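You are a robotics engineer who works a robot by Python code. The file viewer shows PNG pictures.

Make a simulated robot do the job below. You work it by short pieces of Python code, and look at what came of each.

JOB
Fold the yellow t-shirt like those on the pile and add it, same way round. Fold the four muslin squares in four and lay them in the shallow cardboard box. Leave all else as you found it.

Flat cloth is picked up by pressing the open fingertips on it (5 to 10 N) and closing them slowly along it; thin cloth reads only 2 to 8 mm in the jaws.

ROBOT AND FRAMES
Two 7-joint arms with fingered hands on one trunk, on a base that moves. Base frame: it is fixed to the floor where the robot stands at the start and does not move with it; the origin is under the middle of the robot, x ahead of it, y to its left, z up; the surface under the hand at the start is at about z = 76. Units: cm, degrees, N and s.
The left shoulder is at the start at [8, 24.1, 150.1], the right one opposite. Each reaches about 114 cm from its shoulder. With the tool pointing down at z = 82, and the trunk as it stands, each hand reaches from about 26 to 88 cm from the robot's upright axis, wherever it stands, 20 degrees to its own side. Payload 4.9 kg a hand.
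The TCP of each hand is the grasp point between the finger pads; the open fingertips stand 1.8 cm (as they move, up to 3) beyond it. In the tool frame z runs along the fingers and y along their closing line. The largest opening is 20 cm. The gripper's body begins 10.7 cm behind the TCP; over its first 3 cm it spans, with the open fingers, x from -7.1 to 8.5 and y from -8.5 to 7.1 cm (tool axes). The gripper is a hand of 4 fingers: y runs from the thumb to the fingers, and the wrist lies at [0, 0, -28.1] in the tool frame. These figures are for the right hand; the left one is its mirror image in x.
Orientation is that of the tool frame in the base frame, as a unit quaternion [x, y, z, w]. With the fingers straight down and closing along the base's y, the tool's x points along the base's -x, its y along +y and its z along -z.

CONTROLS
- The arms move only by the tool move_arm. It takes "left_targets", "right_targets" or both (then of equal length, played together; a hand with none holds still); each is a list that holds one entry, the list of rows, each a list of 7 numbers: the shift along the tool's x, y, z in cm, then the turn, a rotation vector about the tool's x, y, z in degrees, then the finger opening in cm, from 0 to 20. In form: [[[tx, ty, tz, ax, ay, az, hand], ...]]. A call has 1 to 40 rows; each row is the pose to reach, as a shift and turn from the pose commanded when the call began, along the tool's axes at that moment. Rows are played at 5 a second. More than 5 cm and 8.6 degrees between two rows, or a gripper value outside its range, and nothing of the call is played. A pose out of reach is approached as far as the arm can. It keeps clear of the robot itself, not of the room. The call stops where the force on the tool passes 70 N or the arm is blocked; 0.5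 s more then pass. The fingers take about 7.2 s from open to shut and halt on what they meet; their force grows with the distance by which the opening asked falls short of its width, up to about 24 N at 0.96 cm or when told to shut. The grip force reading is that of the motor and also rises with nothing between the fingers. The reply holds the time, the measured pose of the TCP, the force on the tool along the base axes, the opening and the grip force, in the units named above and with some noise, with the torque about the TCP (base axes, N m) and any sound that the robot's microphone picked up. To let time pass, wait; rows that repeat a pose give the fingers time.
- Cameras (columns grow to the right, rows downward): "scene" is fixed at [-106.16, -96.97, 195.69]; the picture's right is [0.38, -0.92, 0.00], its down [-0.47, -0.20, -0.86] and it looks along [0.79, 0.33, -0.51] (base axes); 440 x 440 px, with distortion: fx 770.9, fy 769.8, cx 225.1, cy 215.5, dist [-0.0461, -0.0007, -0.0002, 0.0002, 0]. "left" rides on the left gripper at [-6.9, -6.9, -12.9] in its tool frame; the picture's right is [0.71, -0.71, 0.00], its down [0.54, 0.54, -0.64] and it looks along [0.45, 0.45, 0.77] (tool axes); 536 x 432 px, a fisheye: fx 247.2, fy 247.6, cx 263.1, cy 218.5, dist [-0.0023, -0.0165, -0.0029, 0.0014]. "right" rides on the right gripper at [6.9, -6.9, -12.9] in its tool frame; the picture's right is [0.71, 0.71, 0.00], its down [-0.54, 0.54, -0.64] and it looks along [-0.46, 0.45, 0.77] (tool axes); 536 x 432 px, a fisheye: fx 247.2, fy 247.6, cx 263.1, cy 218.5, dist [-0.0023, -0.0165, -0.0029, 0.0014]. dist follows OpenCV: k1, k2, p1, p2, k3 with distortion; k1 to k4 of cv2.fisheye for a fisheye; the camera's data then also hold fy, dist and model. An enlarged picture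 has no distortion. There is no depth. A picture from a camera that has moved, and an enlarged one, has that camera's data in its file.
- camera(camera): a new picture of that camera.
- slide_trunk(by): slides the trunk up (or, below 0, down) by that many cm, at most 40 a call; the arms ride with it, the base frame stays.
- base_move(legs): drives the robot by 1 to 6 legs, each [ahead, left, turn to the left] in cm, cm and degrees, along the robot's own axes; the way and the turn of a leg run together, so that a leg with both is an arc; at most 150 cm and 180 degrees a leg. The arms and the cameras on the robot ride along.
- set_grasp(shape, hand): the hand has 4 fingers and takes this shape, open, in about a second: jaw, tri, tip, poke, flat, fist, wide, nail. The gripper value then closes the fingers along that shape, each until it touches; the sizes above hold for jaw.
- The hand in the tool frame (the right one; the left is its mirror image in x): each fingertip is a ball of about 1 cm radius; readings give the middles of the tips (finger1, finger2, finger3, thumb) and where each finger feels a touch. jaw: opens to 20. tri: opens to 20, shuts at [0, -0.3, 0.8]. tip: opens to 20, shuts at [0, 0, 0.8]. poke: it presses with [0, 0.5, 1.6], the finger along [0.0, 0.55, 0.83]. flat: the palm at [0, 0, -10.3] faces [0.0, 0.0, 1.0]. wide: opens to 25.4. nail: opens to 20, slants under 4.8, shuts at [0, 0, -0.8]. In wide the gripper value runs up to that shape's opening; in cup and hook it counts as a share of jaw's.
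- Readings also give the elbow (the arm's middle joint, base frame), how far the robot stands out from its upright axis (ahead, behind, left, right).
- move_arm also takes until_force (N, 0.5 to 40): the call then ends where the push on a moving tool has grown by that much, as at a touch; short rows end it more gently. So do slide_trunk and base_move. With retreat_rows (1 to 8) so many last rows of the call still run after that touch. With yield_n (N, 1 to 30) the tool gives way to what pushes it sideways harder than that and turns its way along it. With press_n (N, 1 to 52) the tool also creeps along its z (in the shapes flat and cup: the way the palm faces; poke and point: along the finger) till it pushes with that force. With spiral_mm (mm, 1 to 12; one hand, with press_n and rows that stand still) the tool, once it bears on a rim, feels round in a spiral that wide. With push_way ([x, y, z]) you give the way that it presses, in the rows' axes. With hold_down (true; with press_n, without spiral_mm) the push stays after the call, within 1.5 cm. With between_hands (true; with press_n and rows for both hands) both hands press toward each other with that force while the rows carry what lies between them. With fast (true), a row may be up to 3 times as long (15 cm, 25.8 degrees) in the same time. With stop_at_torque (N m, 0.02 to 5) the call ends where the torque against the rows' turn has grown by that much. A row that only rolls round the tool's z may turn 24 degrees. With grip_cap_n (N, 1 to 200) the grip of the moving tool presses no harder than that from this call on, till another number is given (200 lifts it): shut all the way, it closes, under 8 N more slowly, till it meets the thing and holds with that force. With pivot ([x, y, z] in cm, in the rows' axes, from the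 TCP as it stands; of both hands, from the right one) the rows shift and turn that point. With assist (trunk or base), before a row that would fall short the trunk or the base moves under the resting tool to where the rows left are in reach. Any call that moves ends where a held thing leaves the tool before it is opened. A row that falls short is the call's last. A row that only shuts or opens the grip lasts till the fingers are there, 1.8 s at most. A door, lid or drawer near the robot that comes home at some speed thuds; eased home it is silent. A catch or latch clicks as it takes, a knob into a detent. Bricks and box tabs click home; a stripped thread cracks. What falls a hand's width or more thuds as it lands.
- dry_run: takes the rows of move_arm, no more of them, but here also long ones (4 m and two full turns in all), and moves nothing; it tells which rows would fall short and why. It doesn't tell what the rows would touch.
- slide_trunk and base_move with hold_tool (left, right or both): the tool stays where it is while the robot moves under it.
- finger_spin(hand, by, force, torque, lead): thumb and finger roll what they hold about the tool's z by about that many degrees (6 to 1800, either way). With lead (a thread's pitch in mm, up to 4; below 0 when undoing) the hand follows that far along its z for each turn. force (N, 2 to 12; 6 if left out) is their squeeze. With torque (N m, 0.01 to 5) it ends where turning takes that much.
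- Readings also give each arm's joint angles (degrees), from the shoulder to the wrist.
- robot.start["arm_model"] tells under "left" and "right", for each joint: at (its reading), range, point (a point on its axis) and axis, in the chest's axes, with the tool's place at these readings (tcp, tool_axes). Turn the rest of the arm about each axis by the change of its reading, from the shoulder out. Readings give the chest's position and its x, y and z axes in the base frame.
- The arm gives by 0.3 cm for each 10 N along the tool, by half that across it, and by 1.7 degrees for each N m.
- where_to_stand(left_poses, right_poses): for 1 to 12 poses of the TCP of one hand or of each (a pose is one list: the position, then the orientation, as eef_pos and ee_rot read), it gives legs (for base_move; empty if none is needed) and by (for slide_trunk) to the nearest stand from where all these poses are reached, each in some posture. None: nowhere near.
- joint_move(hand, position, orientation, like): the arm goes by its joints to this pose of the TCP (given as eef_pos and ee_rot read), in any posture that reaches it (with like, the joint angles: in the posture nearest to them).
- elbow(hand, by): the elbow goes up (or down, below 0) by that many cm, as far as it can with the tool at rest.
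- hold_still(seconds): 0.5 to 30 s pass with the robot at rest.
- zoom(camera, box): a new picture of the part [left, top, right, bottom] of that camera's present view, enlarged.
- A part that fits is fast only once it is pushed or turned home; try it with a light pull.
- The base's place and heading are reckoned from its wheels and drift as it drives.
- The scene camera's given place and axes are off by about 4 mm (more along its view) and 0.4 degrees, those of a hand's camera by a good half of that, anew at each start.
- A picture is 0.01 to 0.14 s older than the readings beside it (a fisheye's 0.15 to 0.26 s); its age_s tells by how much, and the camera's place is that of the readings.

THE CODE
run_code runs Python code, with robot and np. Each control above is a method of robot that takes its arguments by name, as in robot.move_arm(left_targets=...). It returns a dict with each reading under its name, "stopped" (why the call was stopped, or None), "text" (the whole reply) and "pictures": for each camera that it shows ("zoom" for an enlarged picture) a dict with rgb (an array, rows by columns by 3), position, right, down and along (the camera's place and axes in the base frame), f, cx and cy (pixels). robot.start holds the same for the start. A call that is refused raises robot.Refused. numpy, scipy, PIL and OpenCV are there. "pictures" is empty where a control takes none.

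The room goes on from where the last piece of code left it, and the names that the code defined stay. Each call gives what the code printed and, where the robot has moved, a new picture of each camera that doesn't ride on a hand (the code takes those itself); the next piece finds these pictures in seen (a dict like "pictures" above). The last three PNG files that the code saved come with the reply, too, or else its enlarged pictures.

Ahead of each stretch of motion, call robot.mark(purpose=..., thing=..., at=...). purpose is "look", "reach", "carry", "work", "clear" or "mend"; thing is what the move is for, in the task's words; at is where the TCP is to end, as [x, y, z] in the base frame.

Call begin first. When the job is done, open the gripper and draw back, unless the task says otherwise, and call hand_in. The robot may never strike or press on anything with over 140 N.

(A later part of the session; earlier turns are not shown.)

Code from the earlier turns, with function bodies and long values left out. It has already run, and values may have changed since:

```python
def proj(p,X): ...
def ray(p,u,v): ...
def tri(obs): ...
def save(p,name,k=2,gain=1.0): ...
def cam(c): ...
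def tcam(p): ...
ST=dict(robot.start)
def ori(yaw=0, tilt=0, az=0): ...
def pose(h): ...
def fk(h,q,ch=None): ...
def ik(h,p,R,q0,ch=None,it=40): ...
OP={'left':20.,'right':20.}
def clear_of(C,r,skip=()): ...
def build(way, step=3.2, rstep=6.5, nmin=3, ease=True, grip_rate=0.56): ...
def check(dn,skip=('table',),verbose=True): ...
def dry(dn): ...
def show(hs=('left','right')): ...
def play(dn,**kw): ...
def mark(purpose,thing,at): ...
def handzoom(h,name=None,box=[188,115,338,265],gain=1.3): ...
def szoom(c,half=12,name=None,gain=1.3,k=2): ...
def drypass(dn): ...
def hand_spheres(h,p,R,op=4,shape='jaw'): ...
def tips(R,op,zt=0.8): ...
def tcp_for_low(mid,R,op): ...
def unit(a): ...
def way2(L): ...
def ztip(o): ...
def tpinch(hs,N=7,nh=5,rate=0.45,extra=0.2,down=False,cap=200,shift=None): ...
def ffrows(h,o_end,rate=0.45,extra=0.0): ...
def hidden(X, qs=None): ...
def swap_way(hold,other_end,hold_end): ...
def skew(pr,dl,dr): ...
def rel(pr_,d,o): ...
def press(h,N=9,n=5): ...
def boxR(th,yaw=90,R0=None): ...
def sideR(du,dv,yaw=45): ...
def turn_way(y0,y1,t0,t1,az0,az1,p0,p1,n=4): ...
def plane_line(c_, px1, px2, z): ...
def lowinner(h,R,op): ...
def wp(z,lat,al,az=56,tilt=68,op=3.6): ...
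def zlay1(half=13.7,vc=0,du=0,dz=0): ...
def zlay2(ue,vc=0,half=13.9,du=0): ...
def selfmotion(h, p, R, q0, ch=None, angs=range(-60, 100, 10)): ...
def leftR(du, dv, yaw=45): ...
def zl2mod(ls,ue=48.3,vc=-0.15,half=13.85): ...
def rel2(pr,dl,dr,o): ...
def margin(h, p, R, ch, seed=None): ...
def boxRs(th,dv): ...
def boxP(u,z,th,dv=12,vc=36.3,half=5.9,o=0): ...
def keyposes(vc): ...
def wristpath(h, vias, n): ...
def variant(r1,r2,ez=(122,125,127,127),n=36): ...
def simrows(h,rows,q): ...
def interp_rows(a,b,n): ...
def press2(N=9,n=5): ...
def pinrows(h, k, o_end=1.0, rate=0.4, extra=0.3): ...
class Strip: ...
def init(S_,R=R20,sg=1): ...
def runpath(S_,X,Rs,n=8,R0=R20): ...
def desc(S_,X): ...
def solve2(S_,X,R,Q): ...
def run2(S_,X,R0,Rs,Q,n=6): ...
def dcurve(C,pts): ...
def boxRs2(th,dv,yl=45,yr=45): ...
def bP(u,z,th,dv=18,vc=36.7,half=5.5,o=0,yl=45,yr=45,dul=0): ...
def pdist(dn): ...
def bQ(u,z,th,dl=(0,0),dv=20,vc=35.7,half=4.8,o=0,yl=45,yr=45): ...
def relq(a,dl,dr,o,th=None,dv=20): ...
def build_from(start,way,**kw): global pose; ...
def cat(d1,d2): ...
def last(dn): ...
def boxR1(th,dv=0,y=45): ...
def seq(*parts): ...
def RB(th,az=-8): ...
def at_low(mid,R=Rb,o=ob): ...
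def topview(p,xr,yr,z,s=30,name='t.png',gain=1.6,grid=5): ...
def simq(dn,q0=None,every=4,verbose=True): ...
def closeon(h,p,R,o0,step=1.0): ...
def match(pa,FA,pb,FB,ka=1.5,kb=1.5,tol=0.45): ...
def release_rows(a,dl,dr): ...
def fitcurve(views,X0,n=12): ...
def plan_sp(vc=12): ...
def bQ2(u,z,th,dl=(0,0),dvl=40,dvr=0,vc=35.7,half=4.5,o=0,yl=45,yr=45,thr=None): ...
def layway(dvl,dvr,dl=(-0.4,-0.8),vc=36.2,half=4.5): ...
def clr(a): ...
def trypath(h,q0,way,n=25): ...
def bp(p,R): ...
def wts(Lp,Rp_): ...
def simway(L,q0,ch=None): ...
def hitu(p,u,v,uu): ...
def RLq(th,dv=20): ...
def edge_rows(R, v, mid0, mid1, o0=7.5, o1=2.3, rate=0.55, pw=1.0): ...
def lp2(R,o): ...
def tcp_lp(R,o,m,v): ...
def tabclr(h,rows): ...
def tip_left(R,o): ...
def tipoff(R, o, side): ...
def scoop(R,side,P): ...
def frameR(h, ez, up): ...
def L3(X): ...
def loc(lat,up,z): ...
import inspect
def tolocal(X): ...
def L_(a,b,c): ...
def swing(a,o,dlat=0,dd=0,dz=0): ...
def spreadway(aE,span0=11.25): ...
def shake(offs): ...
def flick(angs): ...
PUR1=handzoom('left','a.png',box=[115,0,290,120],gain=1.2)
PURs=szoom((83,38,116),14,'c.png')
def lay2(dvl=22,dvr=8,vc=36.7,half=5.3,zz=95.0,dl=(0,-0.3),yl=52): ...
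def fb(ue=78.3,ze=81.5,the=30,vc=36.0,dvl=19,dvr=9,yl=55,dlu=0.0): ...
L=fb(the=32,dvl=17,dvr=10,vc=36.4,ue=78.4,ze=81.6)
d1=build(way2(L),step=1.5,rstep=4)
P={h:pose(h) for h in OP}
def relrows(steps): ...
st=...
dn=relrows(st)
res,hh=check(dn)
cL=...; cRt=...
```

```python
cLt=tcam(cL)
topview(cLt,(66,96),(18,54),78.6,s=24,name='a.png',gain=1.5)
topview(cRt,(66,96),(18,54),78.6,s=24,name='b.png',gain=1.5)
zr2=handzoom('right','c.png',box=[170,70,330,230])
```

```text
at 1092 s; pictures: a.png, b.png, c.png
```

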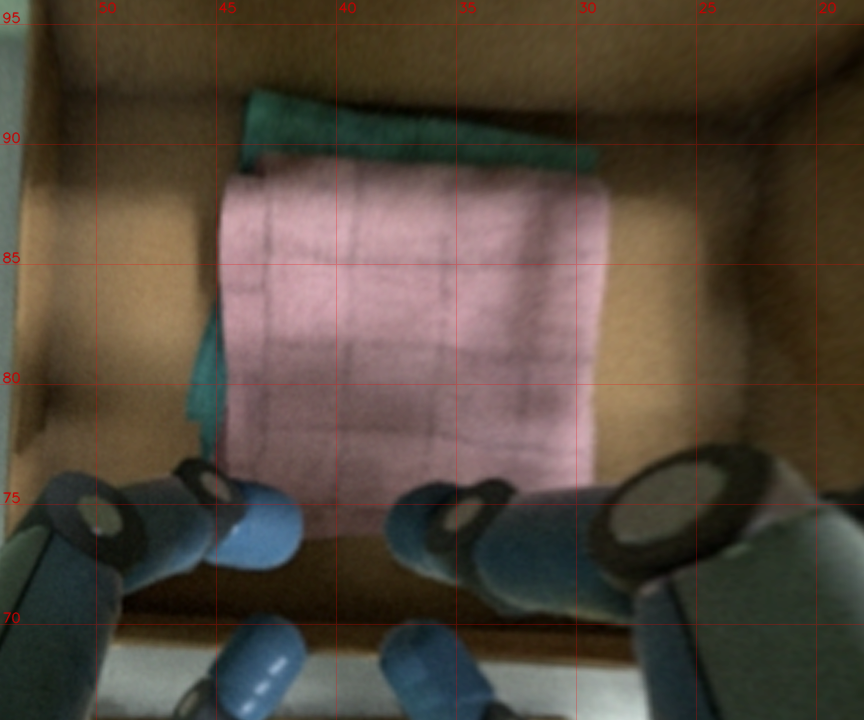

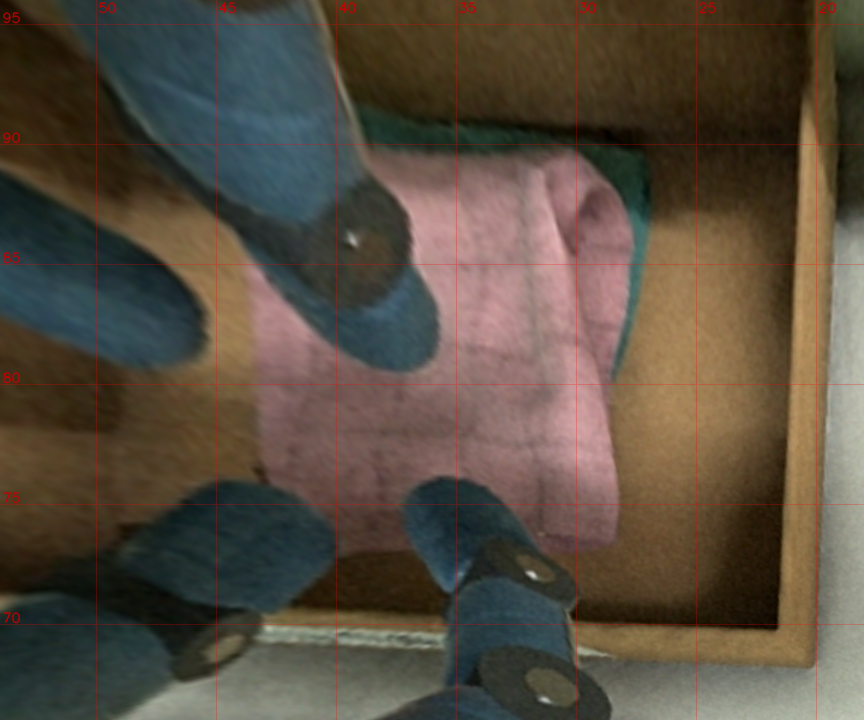

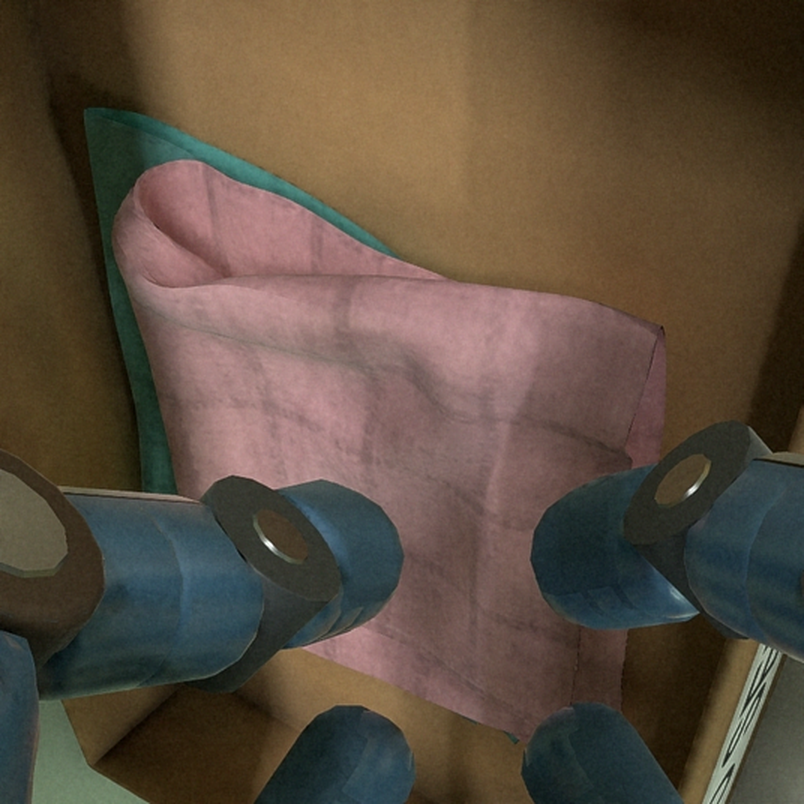

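```python
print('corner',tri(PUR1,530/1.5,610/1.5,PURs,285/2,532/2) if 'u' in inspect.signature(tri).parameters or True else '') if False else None
pl,Rl=pose('left');pr,Rr=pose('right')
WL=[((66,43,95),ori(55,55,-15),3.6),((57,41,100),ori(62,78,-18),4),((49,36,102),ori(75,82,-35),4.5),((45,31,102),ori(85,80,-45),5)]
WR=[((65,27,95),RB(38,8),3.6),((57,25,107),RB(46,14),4),((58,28,121),RB(50,20),4.2),((66,34,124.5),RB(50,22),4.2)]
dn=build({'left':WL,'right':WR},step=3.6,rstep=7);res,hh=check(dn);simq(dn,every=2);print(dry(dn)[:300])
```

```text
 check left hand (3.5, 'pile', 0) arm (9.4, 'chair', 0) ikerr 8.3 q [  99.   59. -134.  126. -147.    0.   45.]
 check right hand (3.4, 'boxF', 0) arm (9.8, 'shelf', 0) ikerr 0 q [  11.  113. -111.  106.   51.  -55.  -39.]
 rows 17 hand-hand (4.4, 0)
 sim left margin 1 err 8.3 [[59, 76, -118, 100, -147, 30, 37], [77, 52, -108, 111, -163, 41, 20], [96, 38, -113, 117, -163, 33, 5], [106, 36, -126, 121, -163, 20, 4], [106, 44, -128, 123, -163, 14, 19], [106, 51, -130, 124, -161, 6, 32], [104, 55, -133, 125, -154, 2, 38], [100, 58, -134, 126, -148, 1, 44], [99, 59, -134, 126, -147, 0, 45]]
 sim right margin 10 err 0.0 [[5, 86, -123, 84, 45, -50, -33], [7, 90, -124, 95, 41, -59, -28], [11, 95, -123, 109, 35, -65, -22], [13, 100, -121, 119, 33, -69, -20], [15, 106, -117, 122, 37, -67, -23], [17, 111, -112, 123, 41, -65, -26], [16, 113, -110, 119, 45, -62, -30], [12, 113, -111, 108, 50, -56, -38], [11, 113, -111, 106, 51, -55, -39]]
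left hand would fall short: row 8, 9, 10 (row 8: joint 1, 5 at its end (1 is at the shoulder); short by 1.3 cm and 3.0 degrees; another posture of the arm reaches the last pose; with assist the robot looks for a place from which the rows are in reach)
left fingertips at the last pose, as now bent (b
at 1092 s; pictures: scene
```

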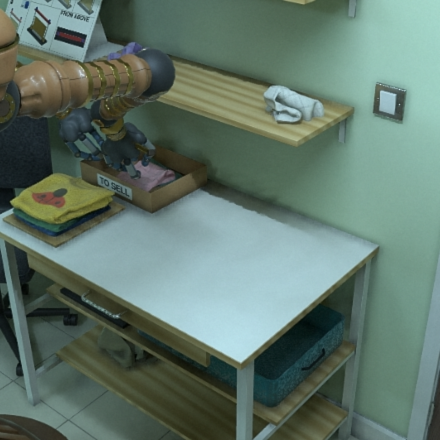

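```python
qL=np.array(ST['left_joint angles'],float)
tgt=(np.array([47,33,104.]),ori(100,60,-40))
qE,e=ik('left',*tgt,[55,65,-85,115,40,-40,-100]);print(qE.round(),e)
def jpath(h,Q,n=4):
    out=[]
    for a,b in zip(Q[:-1],Q[1:]):
        for f in np.linspace(0,1,n+1)[1:]:
            x,R,_,_=fk(h,a+(b-a)*f);out.append((x,R))
    return out
for qm in ([54,84,-124,102,-112,0,22],):
    Q=[qL,np.array(qm,float),np.array([58,80,-118,110,-95,-18,8.]),np.array([60,74,-105,116,-30,-26,-50.]),qE]
    for x,R in jpath('left',Q,2): print(x.round(1),R.apply([0,0,1]).round(2),clear_of(*hand_spheres('left',x,R,4)))
```

```text
[  93.   61. -121.  136.   32.  -34. -112.] 0.005006385118954335
[67.7 35.6 92.8] [ 0.5  -0.52 -0.69] (4.6, 'pile')
[64.5 29.1 98.6] [ 0.5  -0.69 -0.52] (2.9, 'shelf')
[ 63.9  24.7 106. ] [ 0.54 -0.79 -0.3 ] (2.6, 'shelf')
[ 63.9  22.8 114. ] [ 0.59 -0.8  -0.08] (1.8, 'shelf')
[ 68.   24.4 120.3] [ 0.74 -0.68  0.02] (1.2, 'shelf')
[ 70.6  26.8 122.9] [ 0.83 -0.55 -0.02] (3.1, 'shelf')
[ 60.9  34.6 110.1] [ 0.83 -0.45 -0.32] (5.4, 'shelf')
[ 47.  33. 104.] [ 0.66 -0.56 -0.5 ] (15.0, 'chair')
at 1092 s; pictures: none, as the robot has not moved
```

```python
def oz(yaw,z):
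    z=unit(np.array(z,float));return ori(yaw,np.degrees(np.arccos(-z[2])),np.degrees(np.arctan2(z[1],z[0])))
WL=[((67,42,94),oz(52,(0.5,-0.42,-0.72)),3.6),((61,38,97),oz(58,(0.5,-0.62,-0.58)),4),((55,32,99),oz(68,(0.5,-0.78,-0.38)),4.5),((50,27,100),oz(80,(0.5,-0.85,-0.2)),5)]
WR=[((65,26,96),RB(38,8),3.6),((58,23,109),RB(46,14),4),((58,27,122),RB(50,20),4.2),((66,34,124.5),RB(50,22),4.2)]
dn=build({'left':WL,'right':WR},step=3.6,rstep=7);res,hh=check(dn);simq(dn,every=2);print(dry(dn)[:300])
```

```text
check left hand (3.0, 'shelf', 3) arm (8.5, 'chair', 6) ikerr 0 q [  64.   80. -138.  114. -110.  -26.   38.]
 check right hand (3.8, 'boxF', 0) arm (10.0, 'shelf', 0) ikerr 0 q [  11.  113. -111.  106.   51.  -55.  -39.]
 rows 16 hand-hand (4.7, 0)
 sim left margin 9 err 0.0 [[51, 89, -128, 94, -118, 15, 26], [55, 90, -128, 99, -116, 10, 26], [57, 91, -130, 102, -113, 3, 26], [59, 91, -131, 105, -111, -4, 27], [60, 90, -133, 108, -110, -11, 30], [62, 86, -134, 111, -110, -17, 33], [63, 83, -136, 113, -110, -23, 36], [64, 80, -138, 114, -110, -26, 38]]
 sim right margin 9 err 0.0 [[6, 87, -123, 86, 45, -51, -32], [9, 92, -124, 99, 40, -60, -27], [13, 97, -122, 112, 36, -64, -23], [17, 103, -120, 121, 35, -67, -22], [18, 110, -114, 123, 40, -65, -25], [18, 114, -110, 123, 43, -63, -28], [14, 114, -110, 114, 48, -59, -34], [11, 113, -111, 106, 51, -55, -39]]
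every row is in reach
left fingertips at the last pose, as now bent (base frame): [[57.5, 11.9, 97.7], [53.7, 10.8, 98.0], [54.3, 10.2, 101.8], [58.0, 11.2, 101.6]]
right fingertips at the last pose, as now bent (base frame): [[72.4, 11.8, 122.4], [72.1, 15.7, 122.5], [74.5, 16.0, 125.4], [74.9, 12.
at 1092 s; pictures: scene
```

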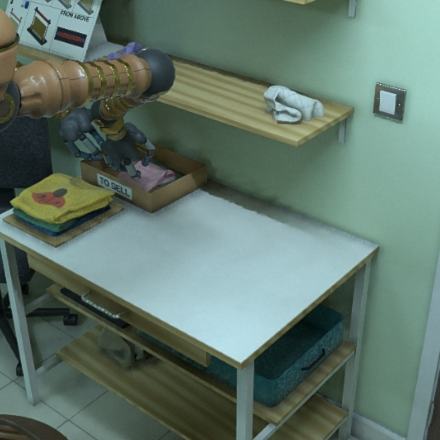

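```python
mark('reach','purple muslin square',dn['right'][-1][0]);play(dn);show()
cR=cam('right');save(cR,'a.png',1.6,1.2);PUR2=handzoom('right','b.png',box=[130,60,330,260],gain=1.2);PURs=szoom((82,38,116),13,'c.png')
```

```text
left: p[50.16 26.93 99.95] z[ 0.5  -0.84 -0.2 ] y[-0.72 -0.27 -0.63] open 4.8 grip 0.1 F[-0.3  2.9  1.6] elbow[ 20.  78. 133.] q[  64   81 -138  114 -109  -26   38]
 right: p[ 66.08  33.74 124.5 ] z[ 0.71  0.29 -0.64] y[-0.68  0.49 -0.54] open 4.05 grip 0.1 F[ 0.9 -2.4  1.8] elbow[ 41. -14. 155.] q[  13  107 -105  106   48  -61  -44]
 t 1096.5 stopped None
at 1097 s; pictures: scene, a.png, b.png, c.png
```

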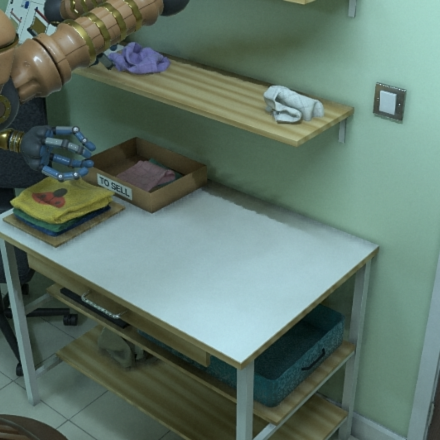

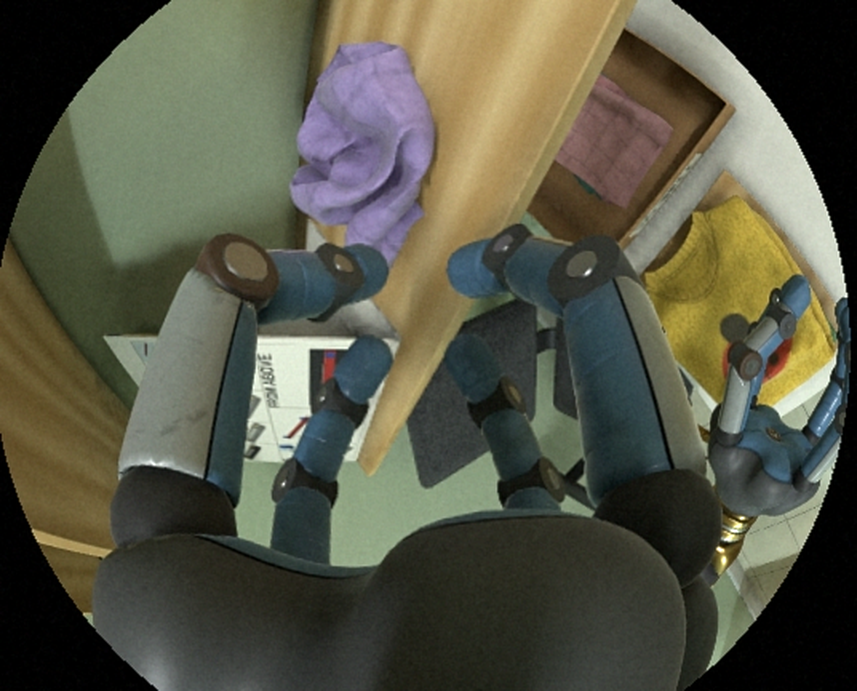

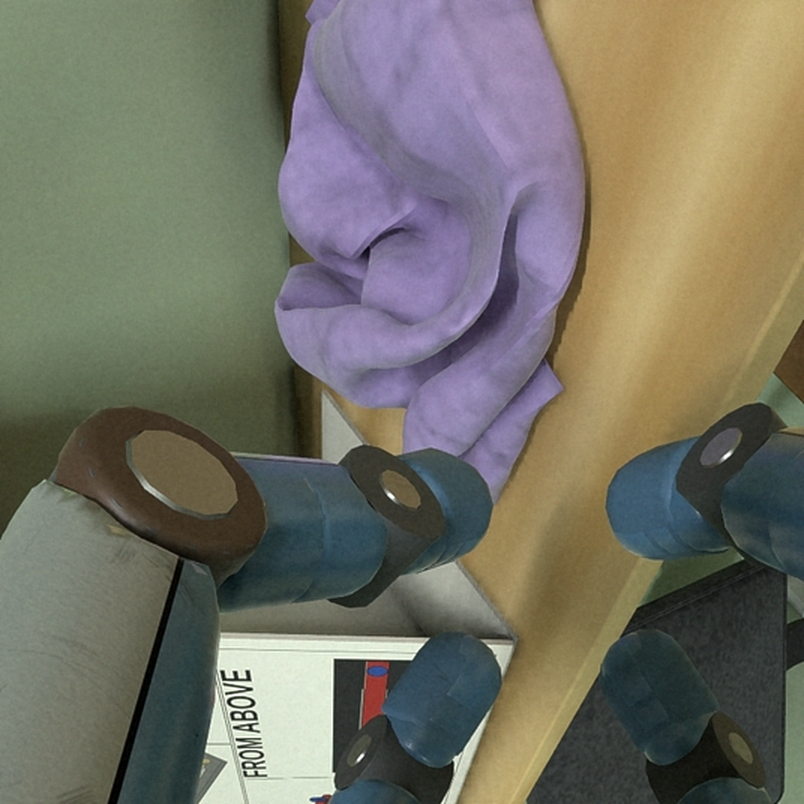

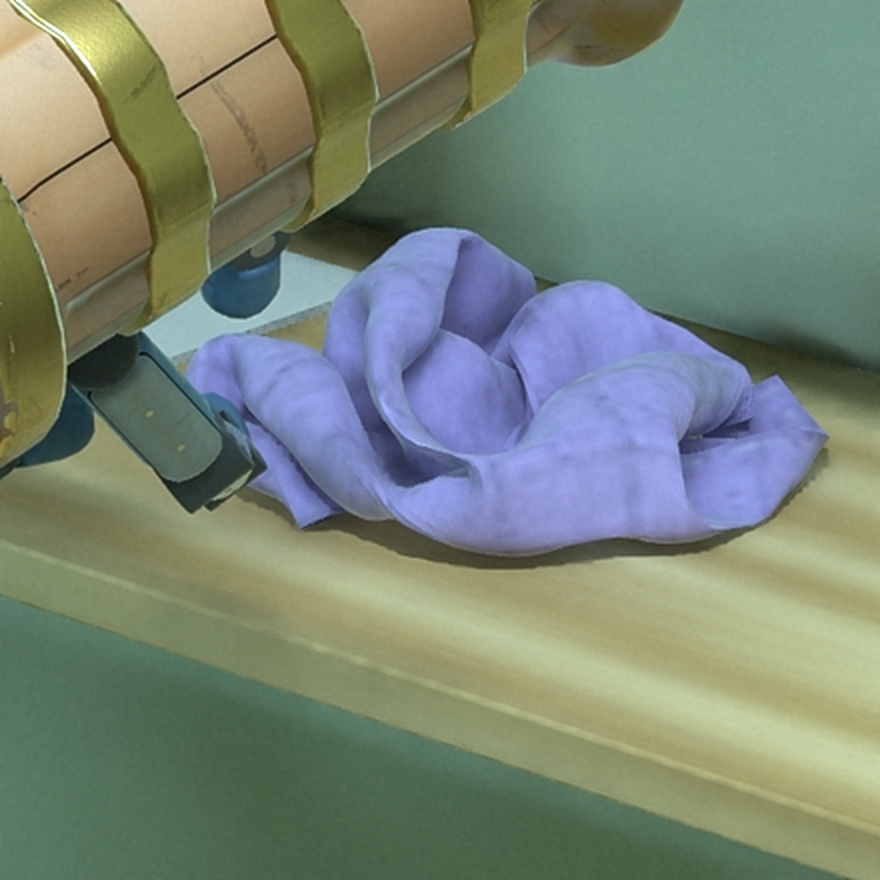

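```python
print('front corner',tri([(PUR1,530/1.5,610/1.5),(PURs,300/2,528/2),(PUR2,563/1.5,388/1.5)]))
PUR3=handzoom('right','a.png',box=[175,10,275,110],gain=1.3)
PURs2=szoom((88,30,117),6,'b.png')
o,d=ray(PURs,778/2,375/2)
for z in (115.5,116.5,117.5,118.5,119.5):
    X=o+d*(z-o[2])/d[2];print(X.round(1),(proj(PUR3,[X])[0]*1.5).round(0))
```

```text
front corner (array([ 75.72,  37.93, 115.15]), [0.17, 0.1, 0.08])
[ 93.8  35.5 115.5] [296. 463.]
[ 91.7  33.6 116.5] [298. 416.]
[ 89.6  31.6 117.5] [300. 359.]
[ 87.5  29.6 118.5] [302. 287.]
[ 85.4  27.6 119.5] [306. 196.]
at 1097 s; pictures: a.png, b.png
```

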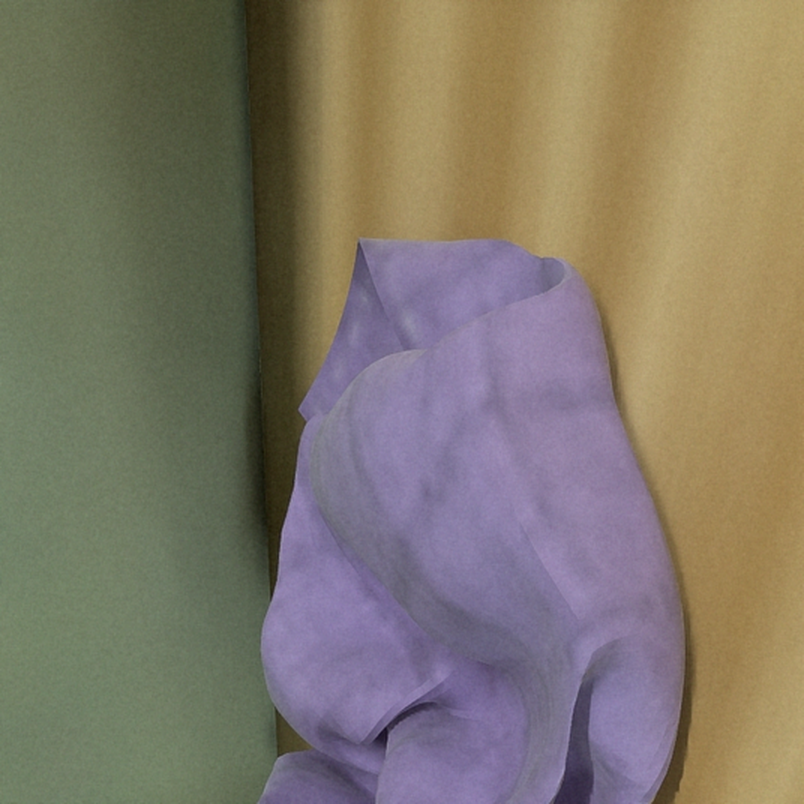

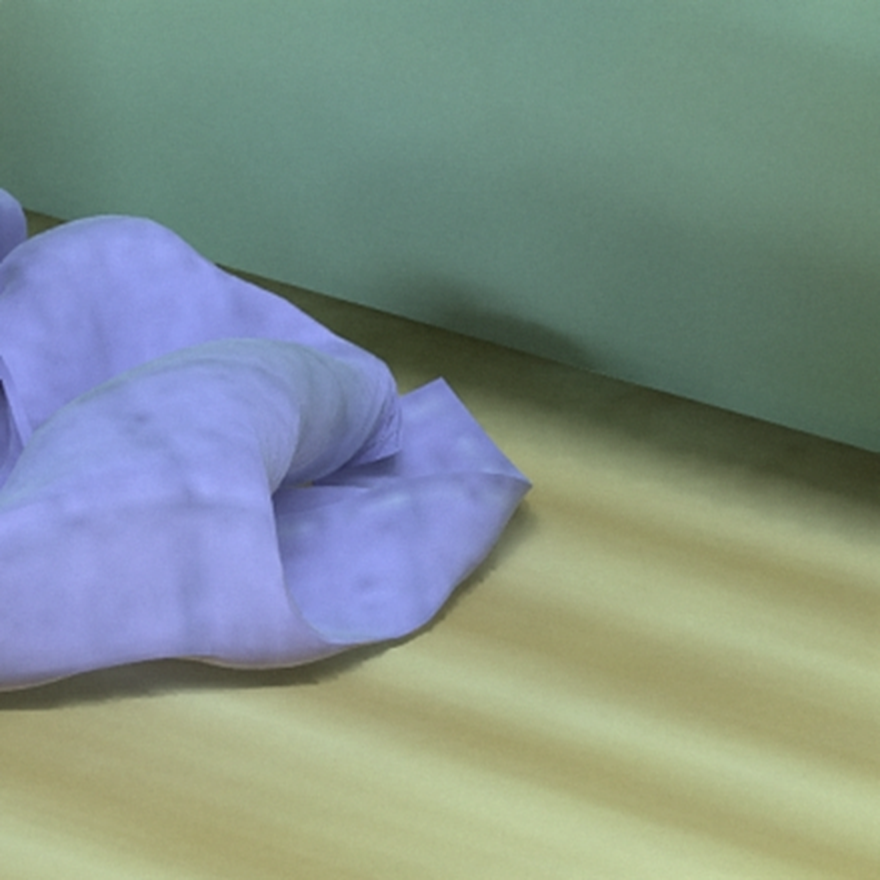

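```python
for nm,a,b in [('hemL',(280,545),None),('roll2',(420,390),(410,440))]: pass
topview(PUR1,(68,95),(26,52),116.5,s=28,name='a.png',gain=1.2)
topview(PUR2,(68,95),(26,52),116.5,s=28,name='b.png',gain=1.2)
Rg=RB(48,14)
pg=tcp_for_low((74.4,39.8,116.4),Rg,4.6);print(pg,(pg+tips(Rg,4.6)).round(1))
dn=build({'right':[(pg+[-1.5,-0.5,2.2],Rg,4.6),(pg,Rg,4.6)]},step=2.5);check(dn);print(drypass(dn))
```

```text
[ 75.33814842  40.03390667 118.66939755] [[ 75.   37.5 116.4]
 [ 73.8  42.1 116.4]
 [ 76.9  42.8 119.9]
 [ 78.   38.3 119.9]]
 check right hand (0.4, 'shelf', 7) arm (13.2, 'upshelf', 6) ikerr 0 q [  -1.   99. -109.   79.   52.  -59.  -50.]
 rows 8 hand-hand (17.9, 0)
True
at 1097 s; pictures: scene, a.png, b.png
```

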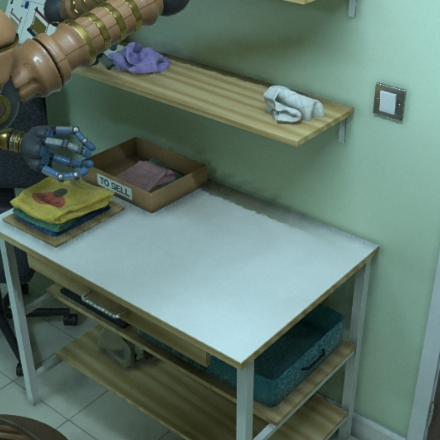

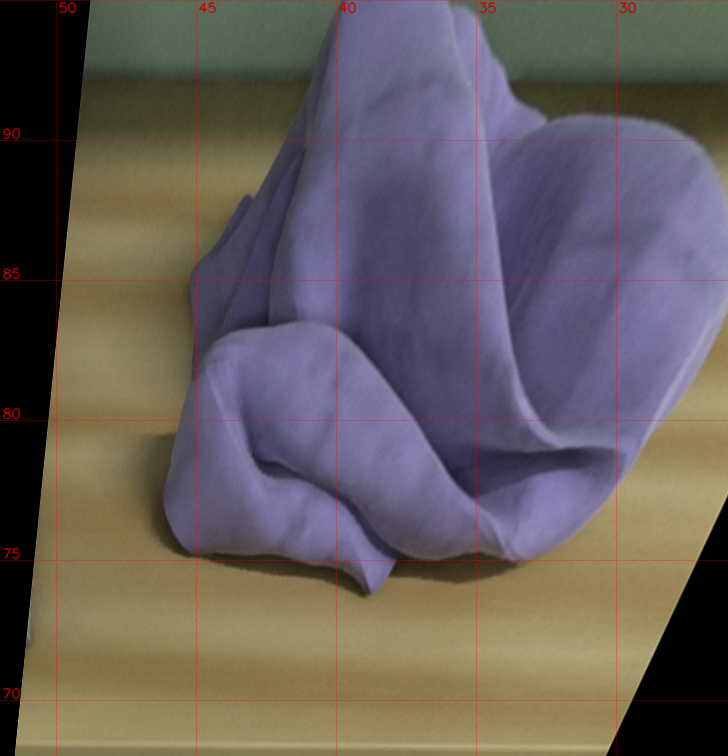

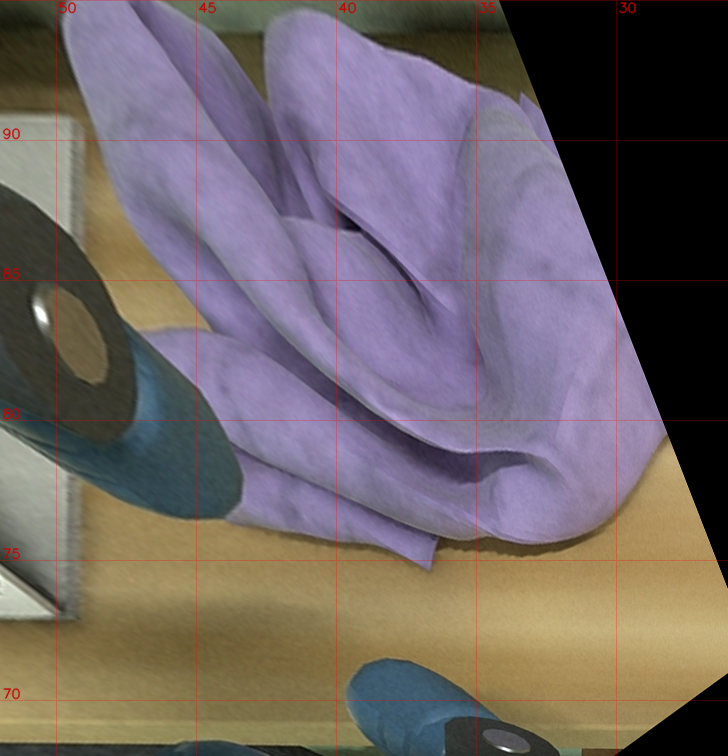

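```python
Rg=RB(40,8)
pg=tcp_for_low((75.3,40.0,116.35),Rg,5.3);print(pg,(pg+tips(Rg,5.3)).round(1))
dn=build({'right':[(pg+[-1.5,-0.5,2.4],Rg,5.3),(pg,Rg,5.3)]},step=2.5);res,hh=check(dn)
if drypass(dn):
    mark('reach','purple muslin square',pg);play(dn);r=press('right',7,3)
    zr2=handzoom('right','a.png',gain=1.2)
    p,R=pose('right');rows=ffrows('right',1.3,0.5);rows+=[(rows[-1][0],R,0.6),(rows[-1][0],R,0),(rows[-1][0],R,0)]
    play({'right':rows});show(['right']);zr3=handzoom('right','b.png',gain=1.2);s=szoom((80,39,117),11,'c.png')
```

```text
[ 76.74864778  40.20359417 118.62183165] [[ 75.7  37.4 116.4]
 [ 74.9  42.6 116.4]
 [ 78.9  43.1 119.7]
 [ 79.6  38.  119.7]]
 check right hand (0.3, 'shelf', 7) arm (8.6, 'upshelf', 6) ikerr 0 q [  -6.   99. -108.   68.   65.  -63.  -58.]
 rows 8 hand-hand (18.0, 0)
 right: p[ 76.68  40.25 118.32] z[ 0.63  0.09 -0.77] y[-0.64  0.63 -0.45] open 5.22 grip 0.1 F[ 0.3 -3.4  4. ] elbow[ 42.   0. 148.] q[  -6   98 -107   68   64  -64  -57]
 t 1100.1 stopped None
  tips [[75.71, 37.48, 116.12], [74.95, 42.5, 116.17], [78.71, 43.03, 119.35], [79.45, 38.03, 119.28]]
 right: p[ 75.66  40.06 117.28] z[ 0.63  0.09 -0.77] y[-0.64  0.63 -0.45] open 1.89 grip 17.1 F[ 2.2 -3.   2.3] elbow[ 42.  -0. 148.] q[  -5   98 -107   71   63  -64  -55]
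 t 1102.9 stopped None
at 1103 s; pictures: scene, a.png, b.png, c.png
```

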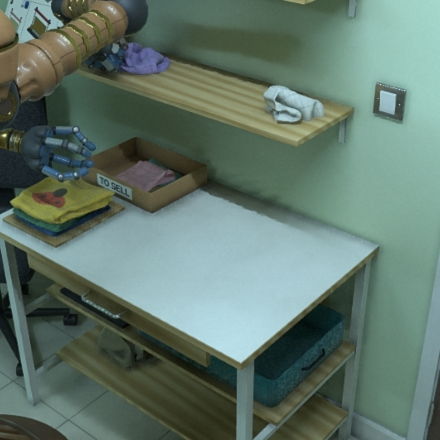

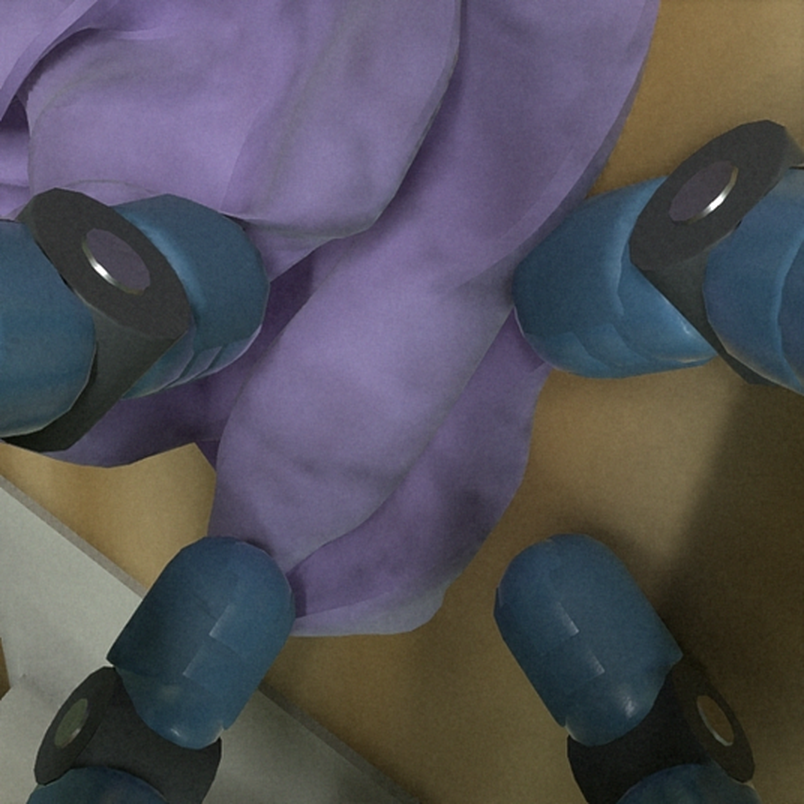

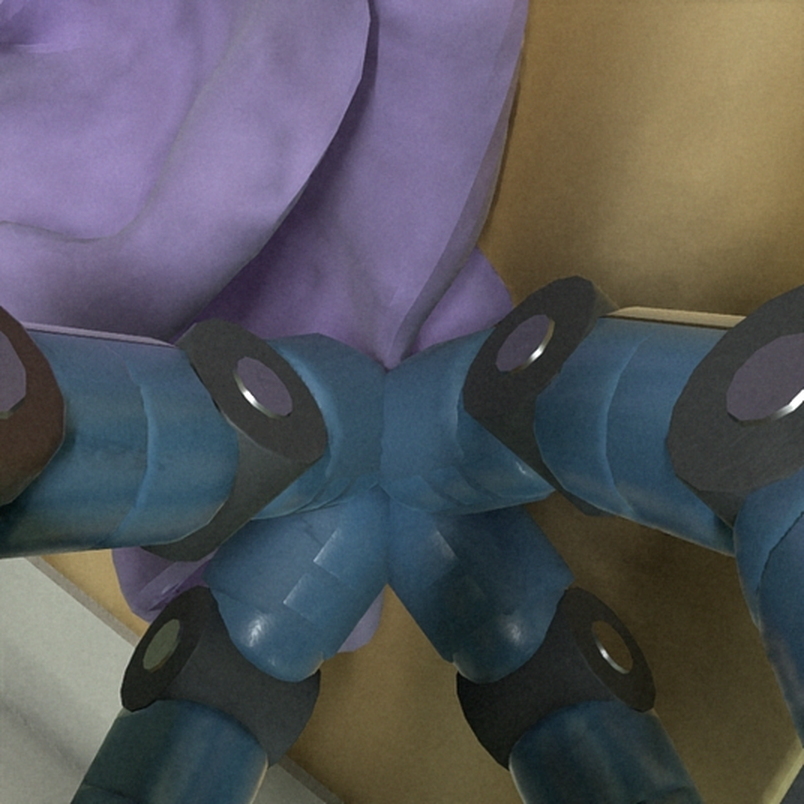

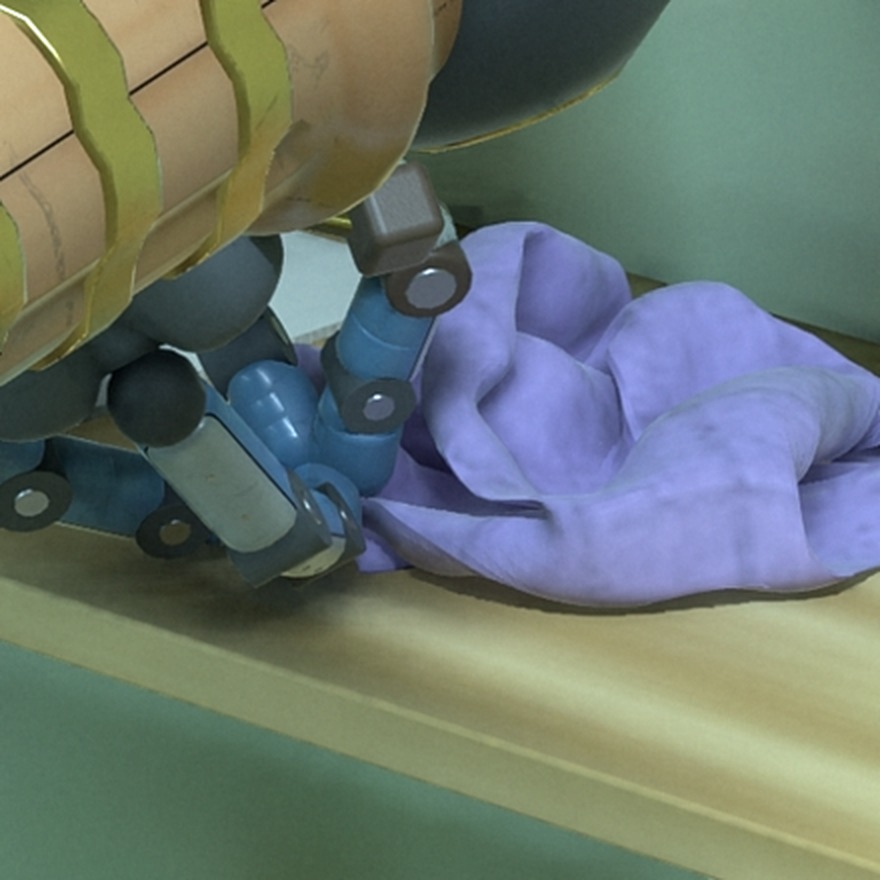

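```python
p,R=pose('right')
dn=build({'right':[(p+[-0.5,0,2.5],R,0),((71,36,127),RB(46,8),0)]},step=2.0);res,hh=check(dn)
if drypass(dn):
    mark('carry','purple muslin square',dn['right'][-1][0]);play(dn);show(['right'])
    zr3=handzoom('right','b.png',gain=1.2);s=szoom((77,37,121),14,'c.png')
```

```text
check right hand (1.5, 'shelf', 0) arm (9.5, 'upshelf', 1) ikerr 0 q [   4.  107. -104.   90.   60.  -69.  -46.]
 rows 8 hand-hand (20.0, 0)
 right: p[ 74.38  39.67 121.86] z[ 0.65  0.09 -0.75] y[-0.63  0.63 -0.47] open 0.48 grip 0.1 F[ 0.1 -3.1  1. ] elbow[ 42.  -2. 151.] q[  -4  102 -106   75   64  -66  -54]
 t 1104.1 stopped stopped in row 4 (right hand): the held thing left the tool; the commanded pose is now the measured one
at 1104 s; pictures: scene, b.png, c.png
```

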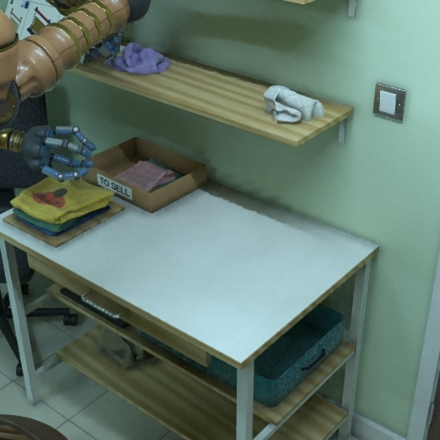

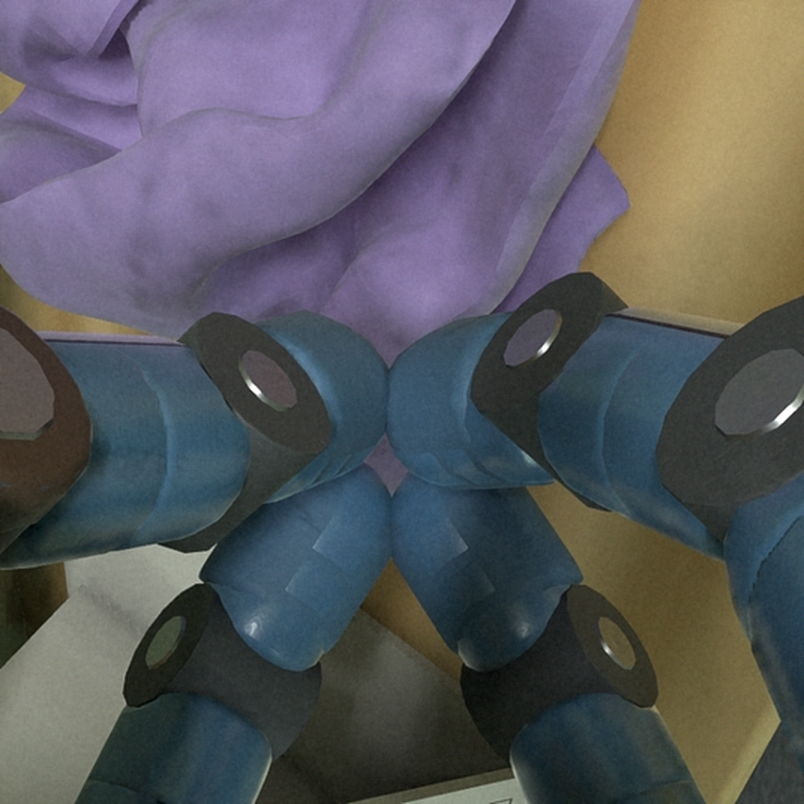

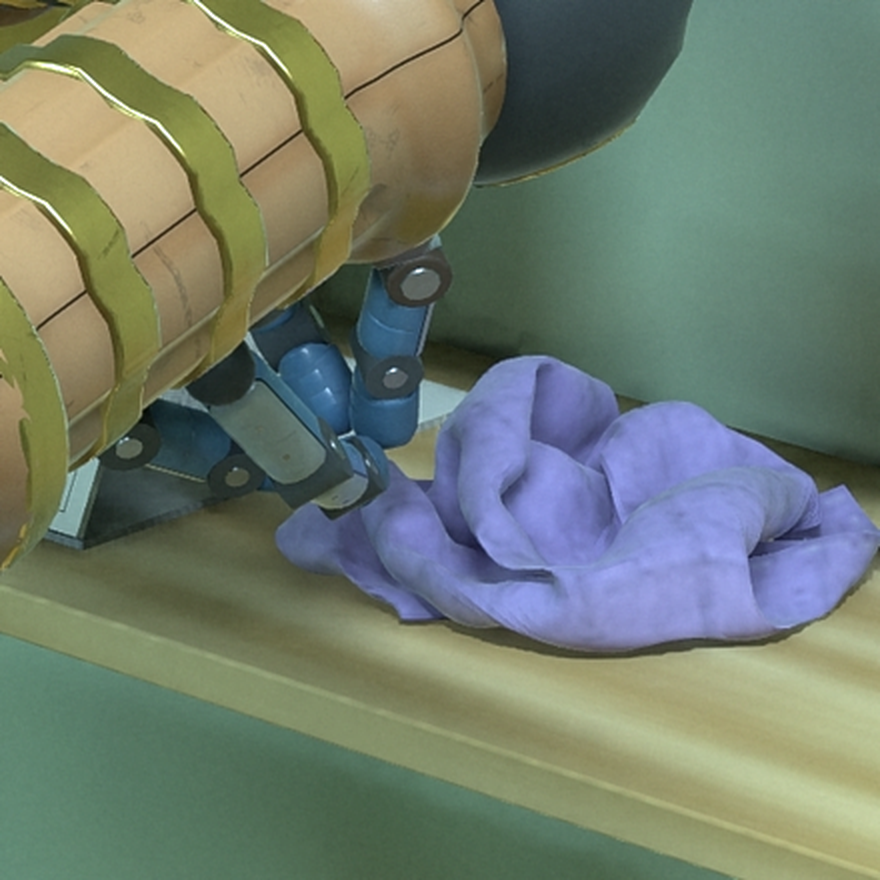

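```python
cR=cam('right');save(cR,'a.png',1.6,1.2);PUR4=handzoom('right','b.png',box=[120,10,340,230],gain=1.2)
print('peak',tri([(PUR1,350/1.5,136/1.5),(PURs,465/2,234/2),(PUR2,290/1.5,268/1.5)]))
print('ridge low',tri([(PUR1,650/1.5,510/1.5),(PURs,470/2,460/2),(PUR2,510/1.5,205/1.5)]))
print('ridge mid',tri([(PURs,385/2,400/2),(PUR2,470/1.5,315/1.5)]))
```

```text
peak (array([ 86.79,  40.56, 120.13]), [0.24, 0.91, 1.01])
ridge low (array([ 78.22,  32.98, 117.33]), [0.17, 0.42, 0.43])
ridge mid (array([ 75.84,  34.08, 119.92]), [0.04, 0.04])
at 1104 s; pictures: a.png, b.png
```

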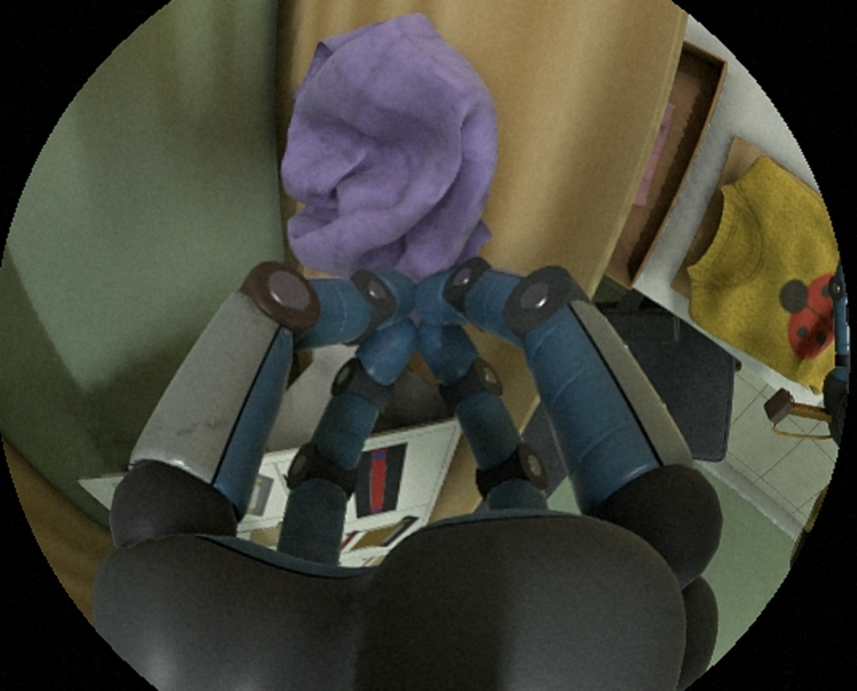

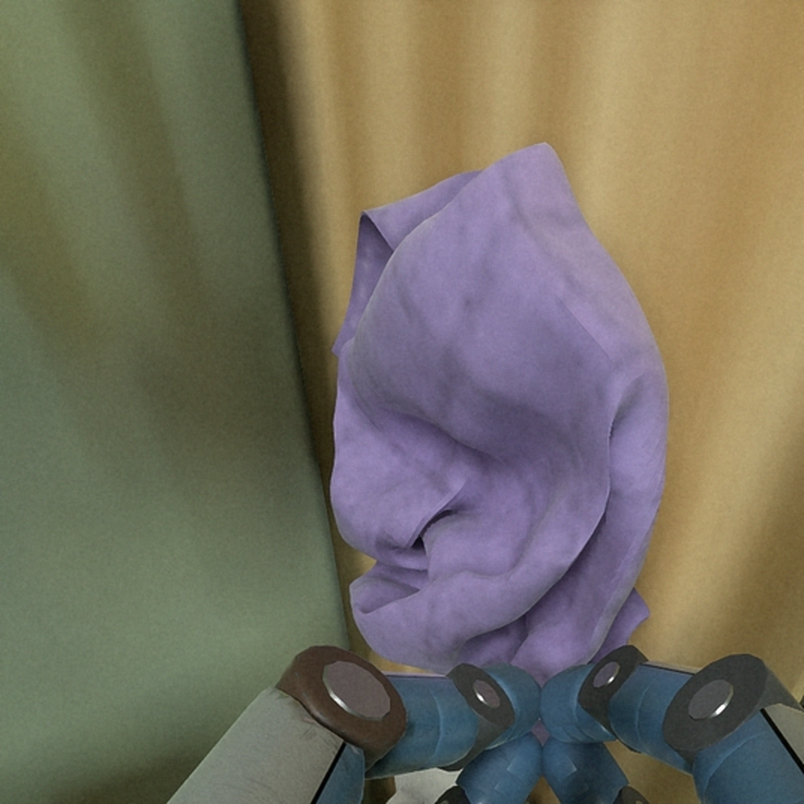

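```python
OP['right']=0.5
Rg=RB(44,22)
pg=tcp_for_low((81.2,38.0,116.9),Rg,6);print(pg,(pg+tips(Rg,6)).round(1))
dn=build({'right':[(pg+[-5,-0.5,5],RB(43,14),3.6),(pg+[-1.5,-0.3,3.5],Rg,6),(pg,Rg,6)]},step=2.5);res,hh=check(dn)
if drypass(dn) and res['right'][1][0]>3:
    mark('mend','purple muslin square',pg);play(dn);r=press('right',7,3)
    zr2=handzoom('right','a.png',gain=1.2);s=szoom((82,39,118),11,'c.png')
```

```text
[ 82.57118764  38.55399577 119.44026242] [[ 82.3  35.4 116.9]
 [ 80.1  40.6 116.9]
 [ 83.9  42.1 120.8]
 [ 86.   36.9 120.8]]
 check right hand (0.9, 'shelf', 13) arm (3.5, 'upshelf', 11) ikerr 0 q [  -0.   96. -105.   65.   65.  -49.  -76.]
 rows 14 hand-hand (21.9, 0)
 right: p[ 82.58  38.57 119.14] z[ 0.64  0.26 -0.72] y[-0.74  0.46 -0.49] open 5.97 grip 0.0 F[ 2.4 -1.8  2.9] elbow[ 42.  -4. 147.] q[  -1   96 -105   65   64  -50  -76]
 t 1108.5 stopped None
  tips [[82.24, 35.42, 116.62], [80.18, 40.57, 116.62], [83.92, 42.01, 120.44], [86.01, 36.91, 120.6]]
at 1108 s; pictures: scene, a.png, c.png
```

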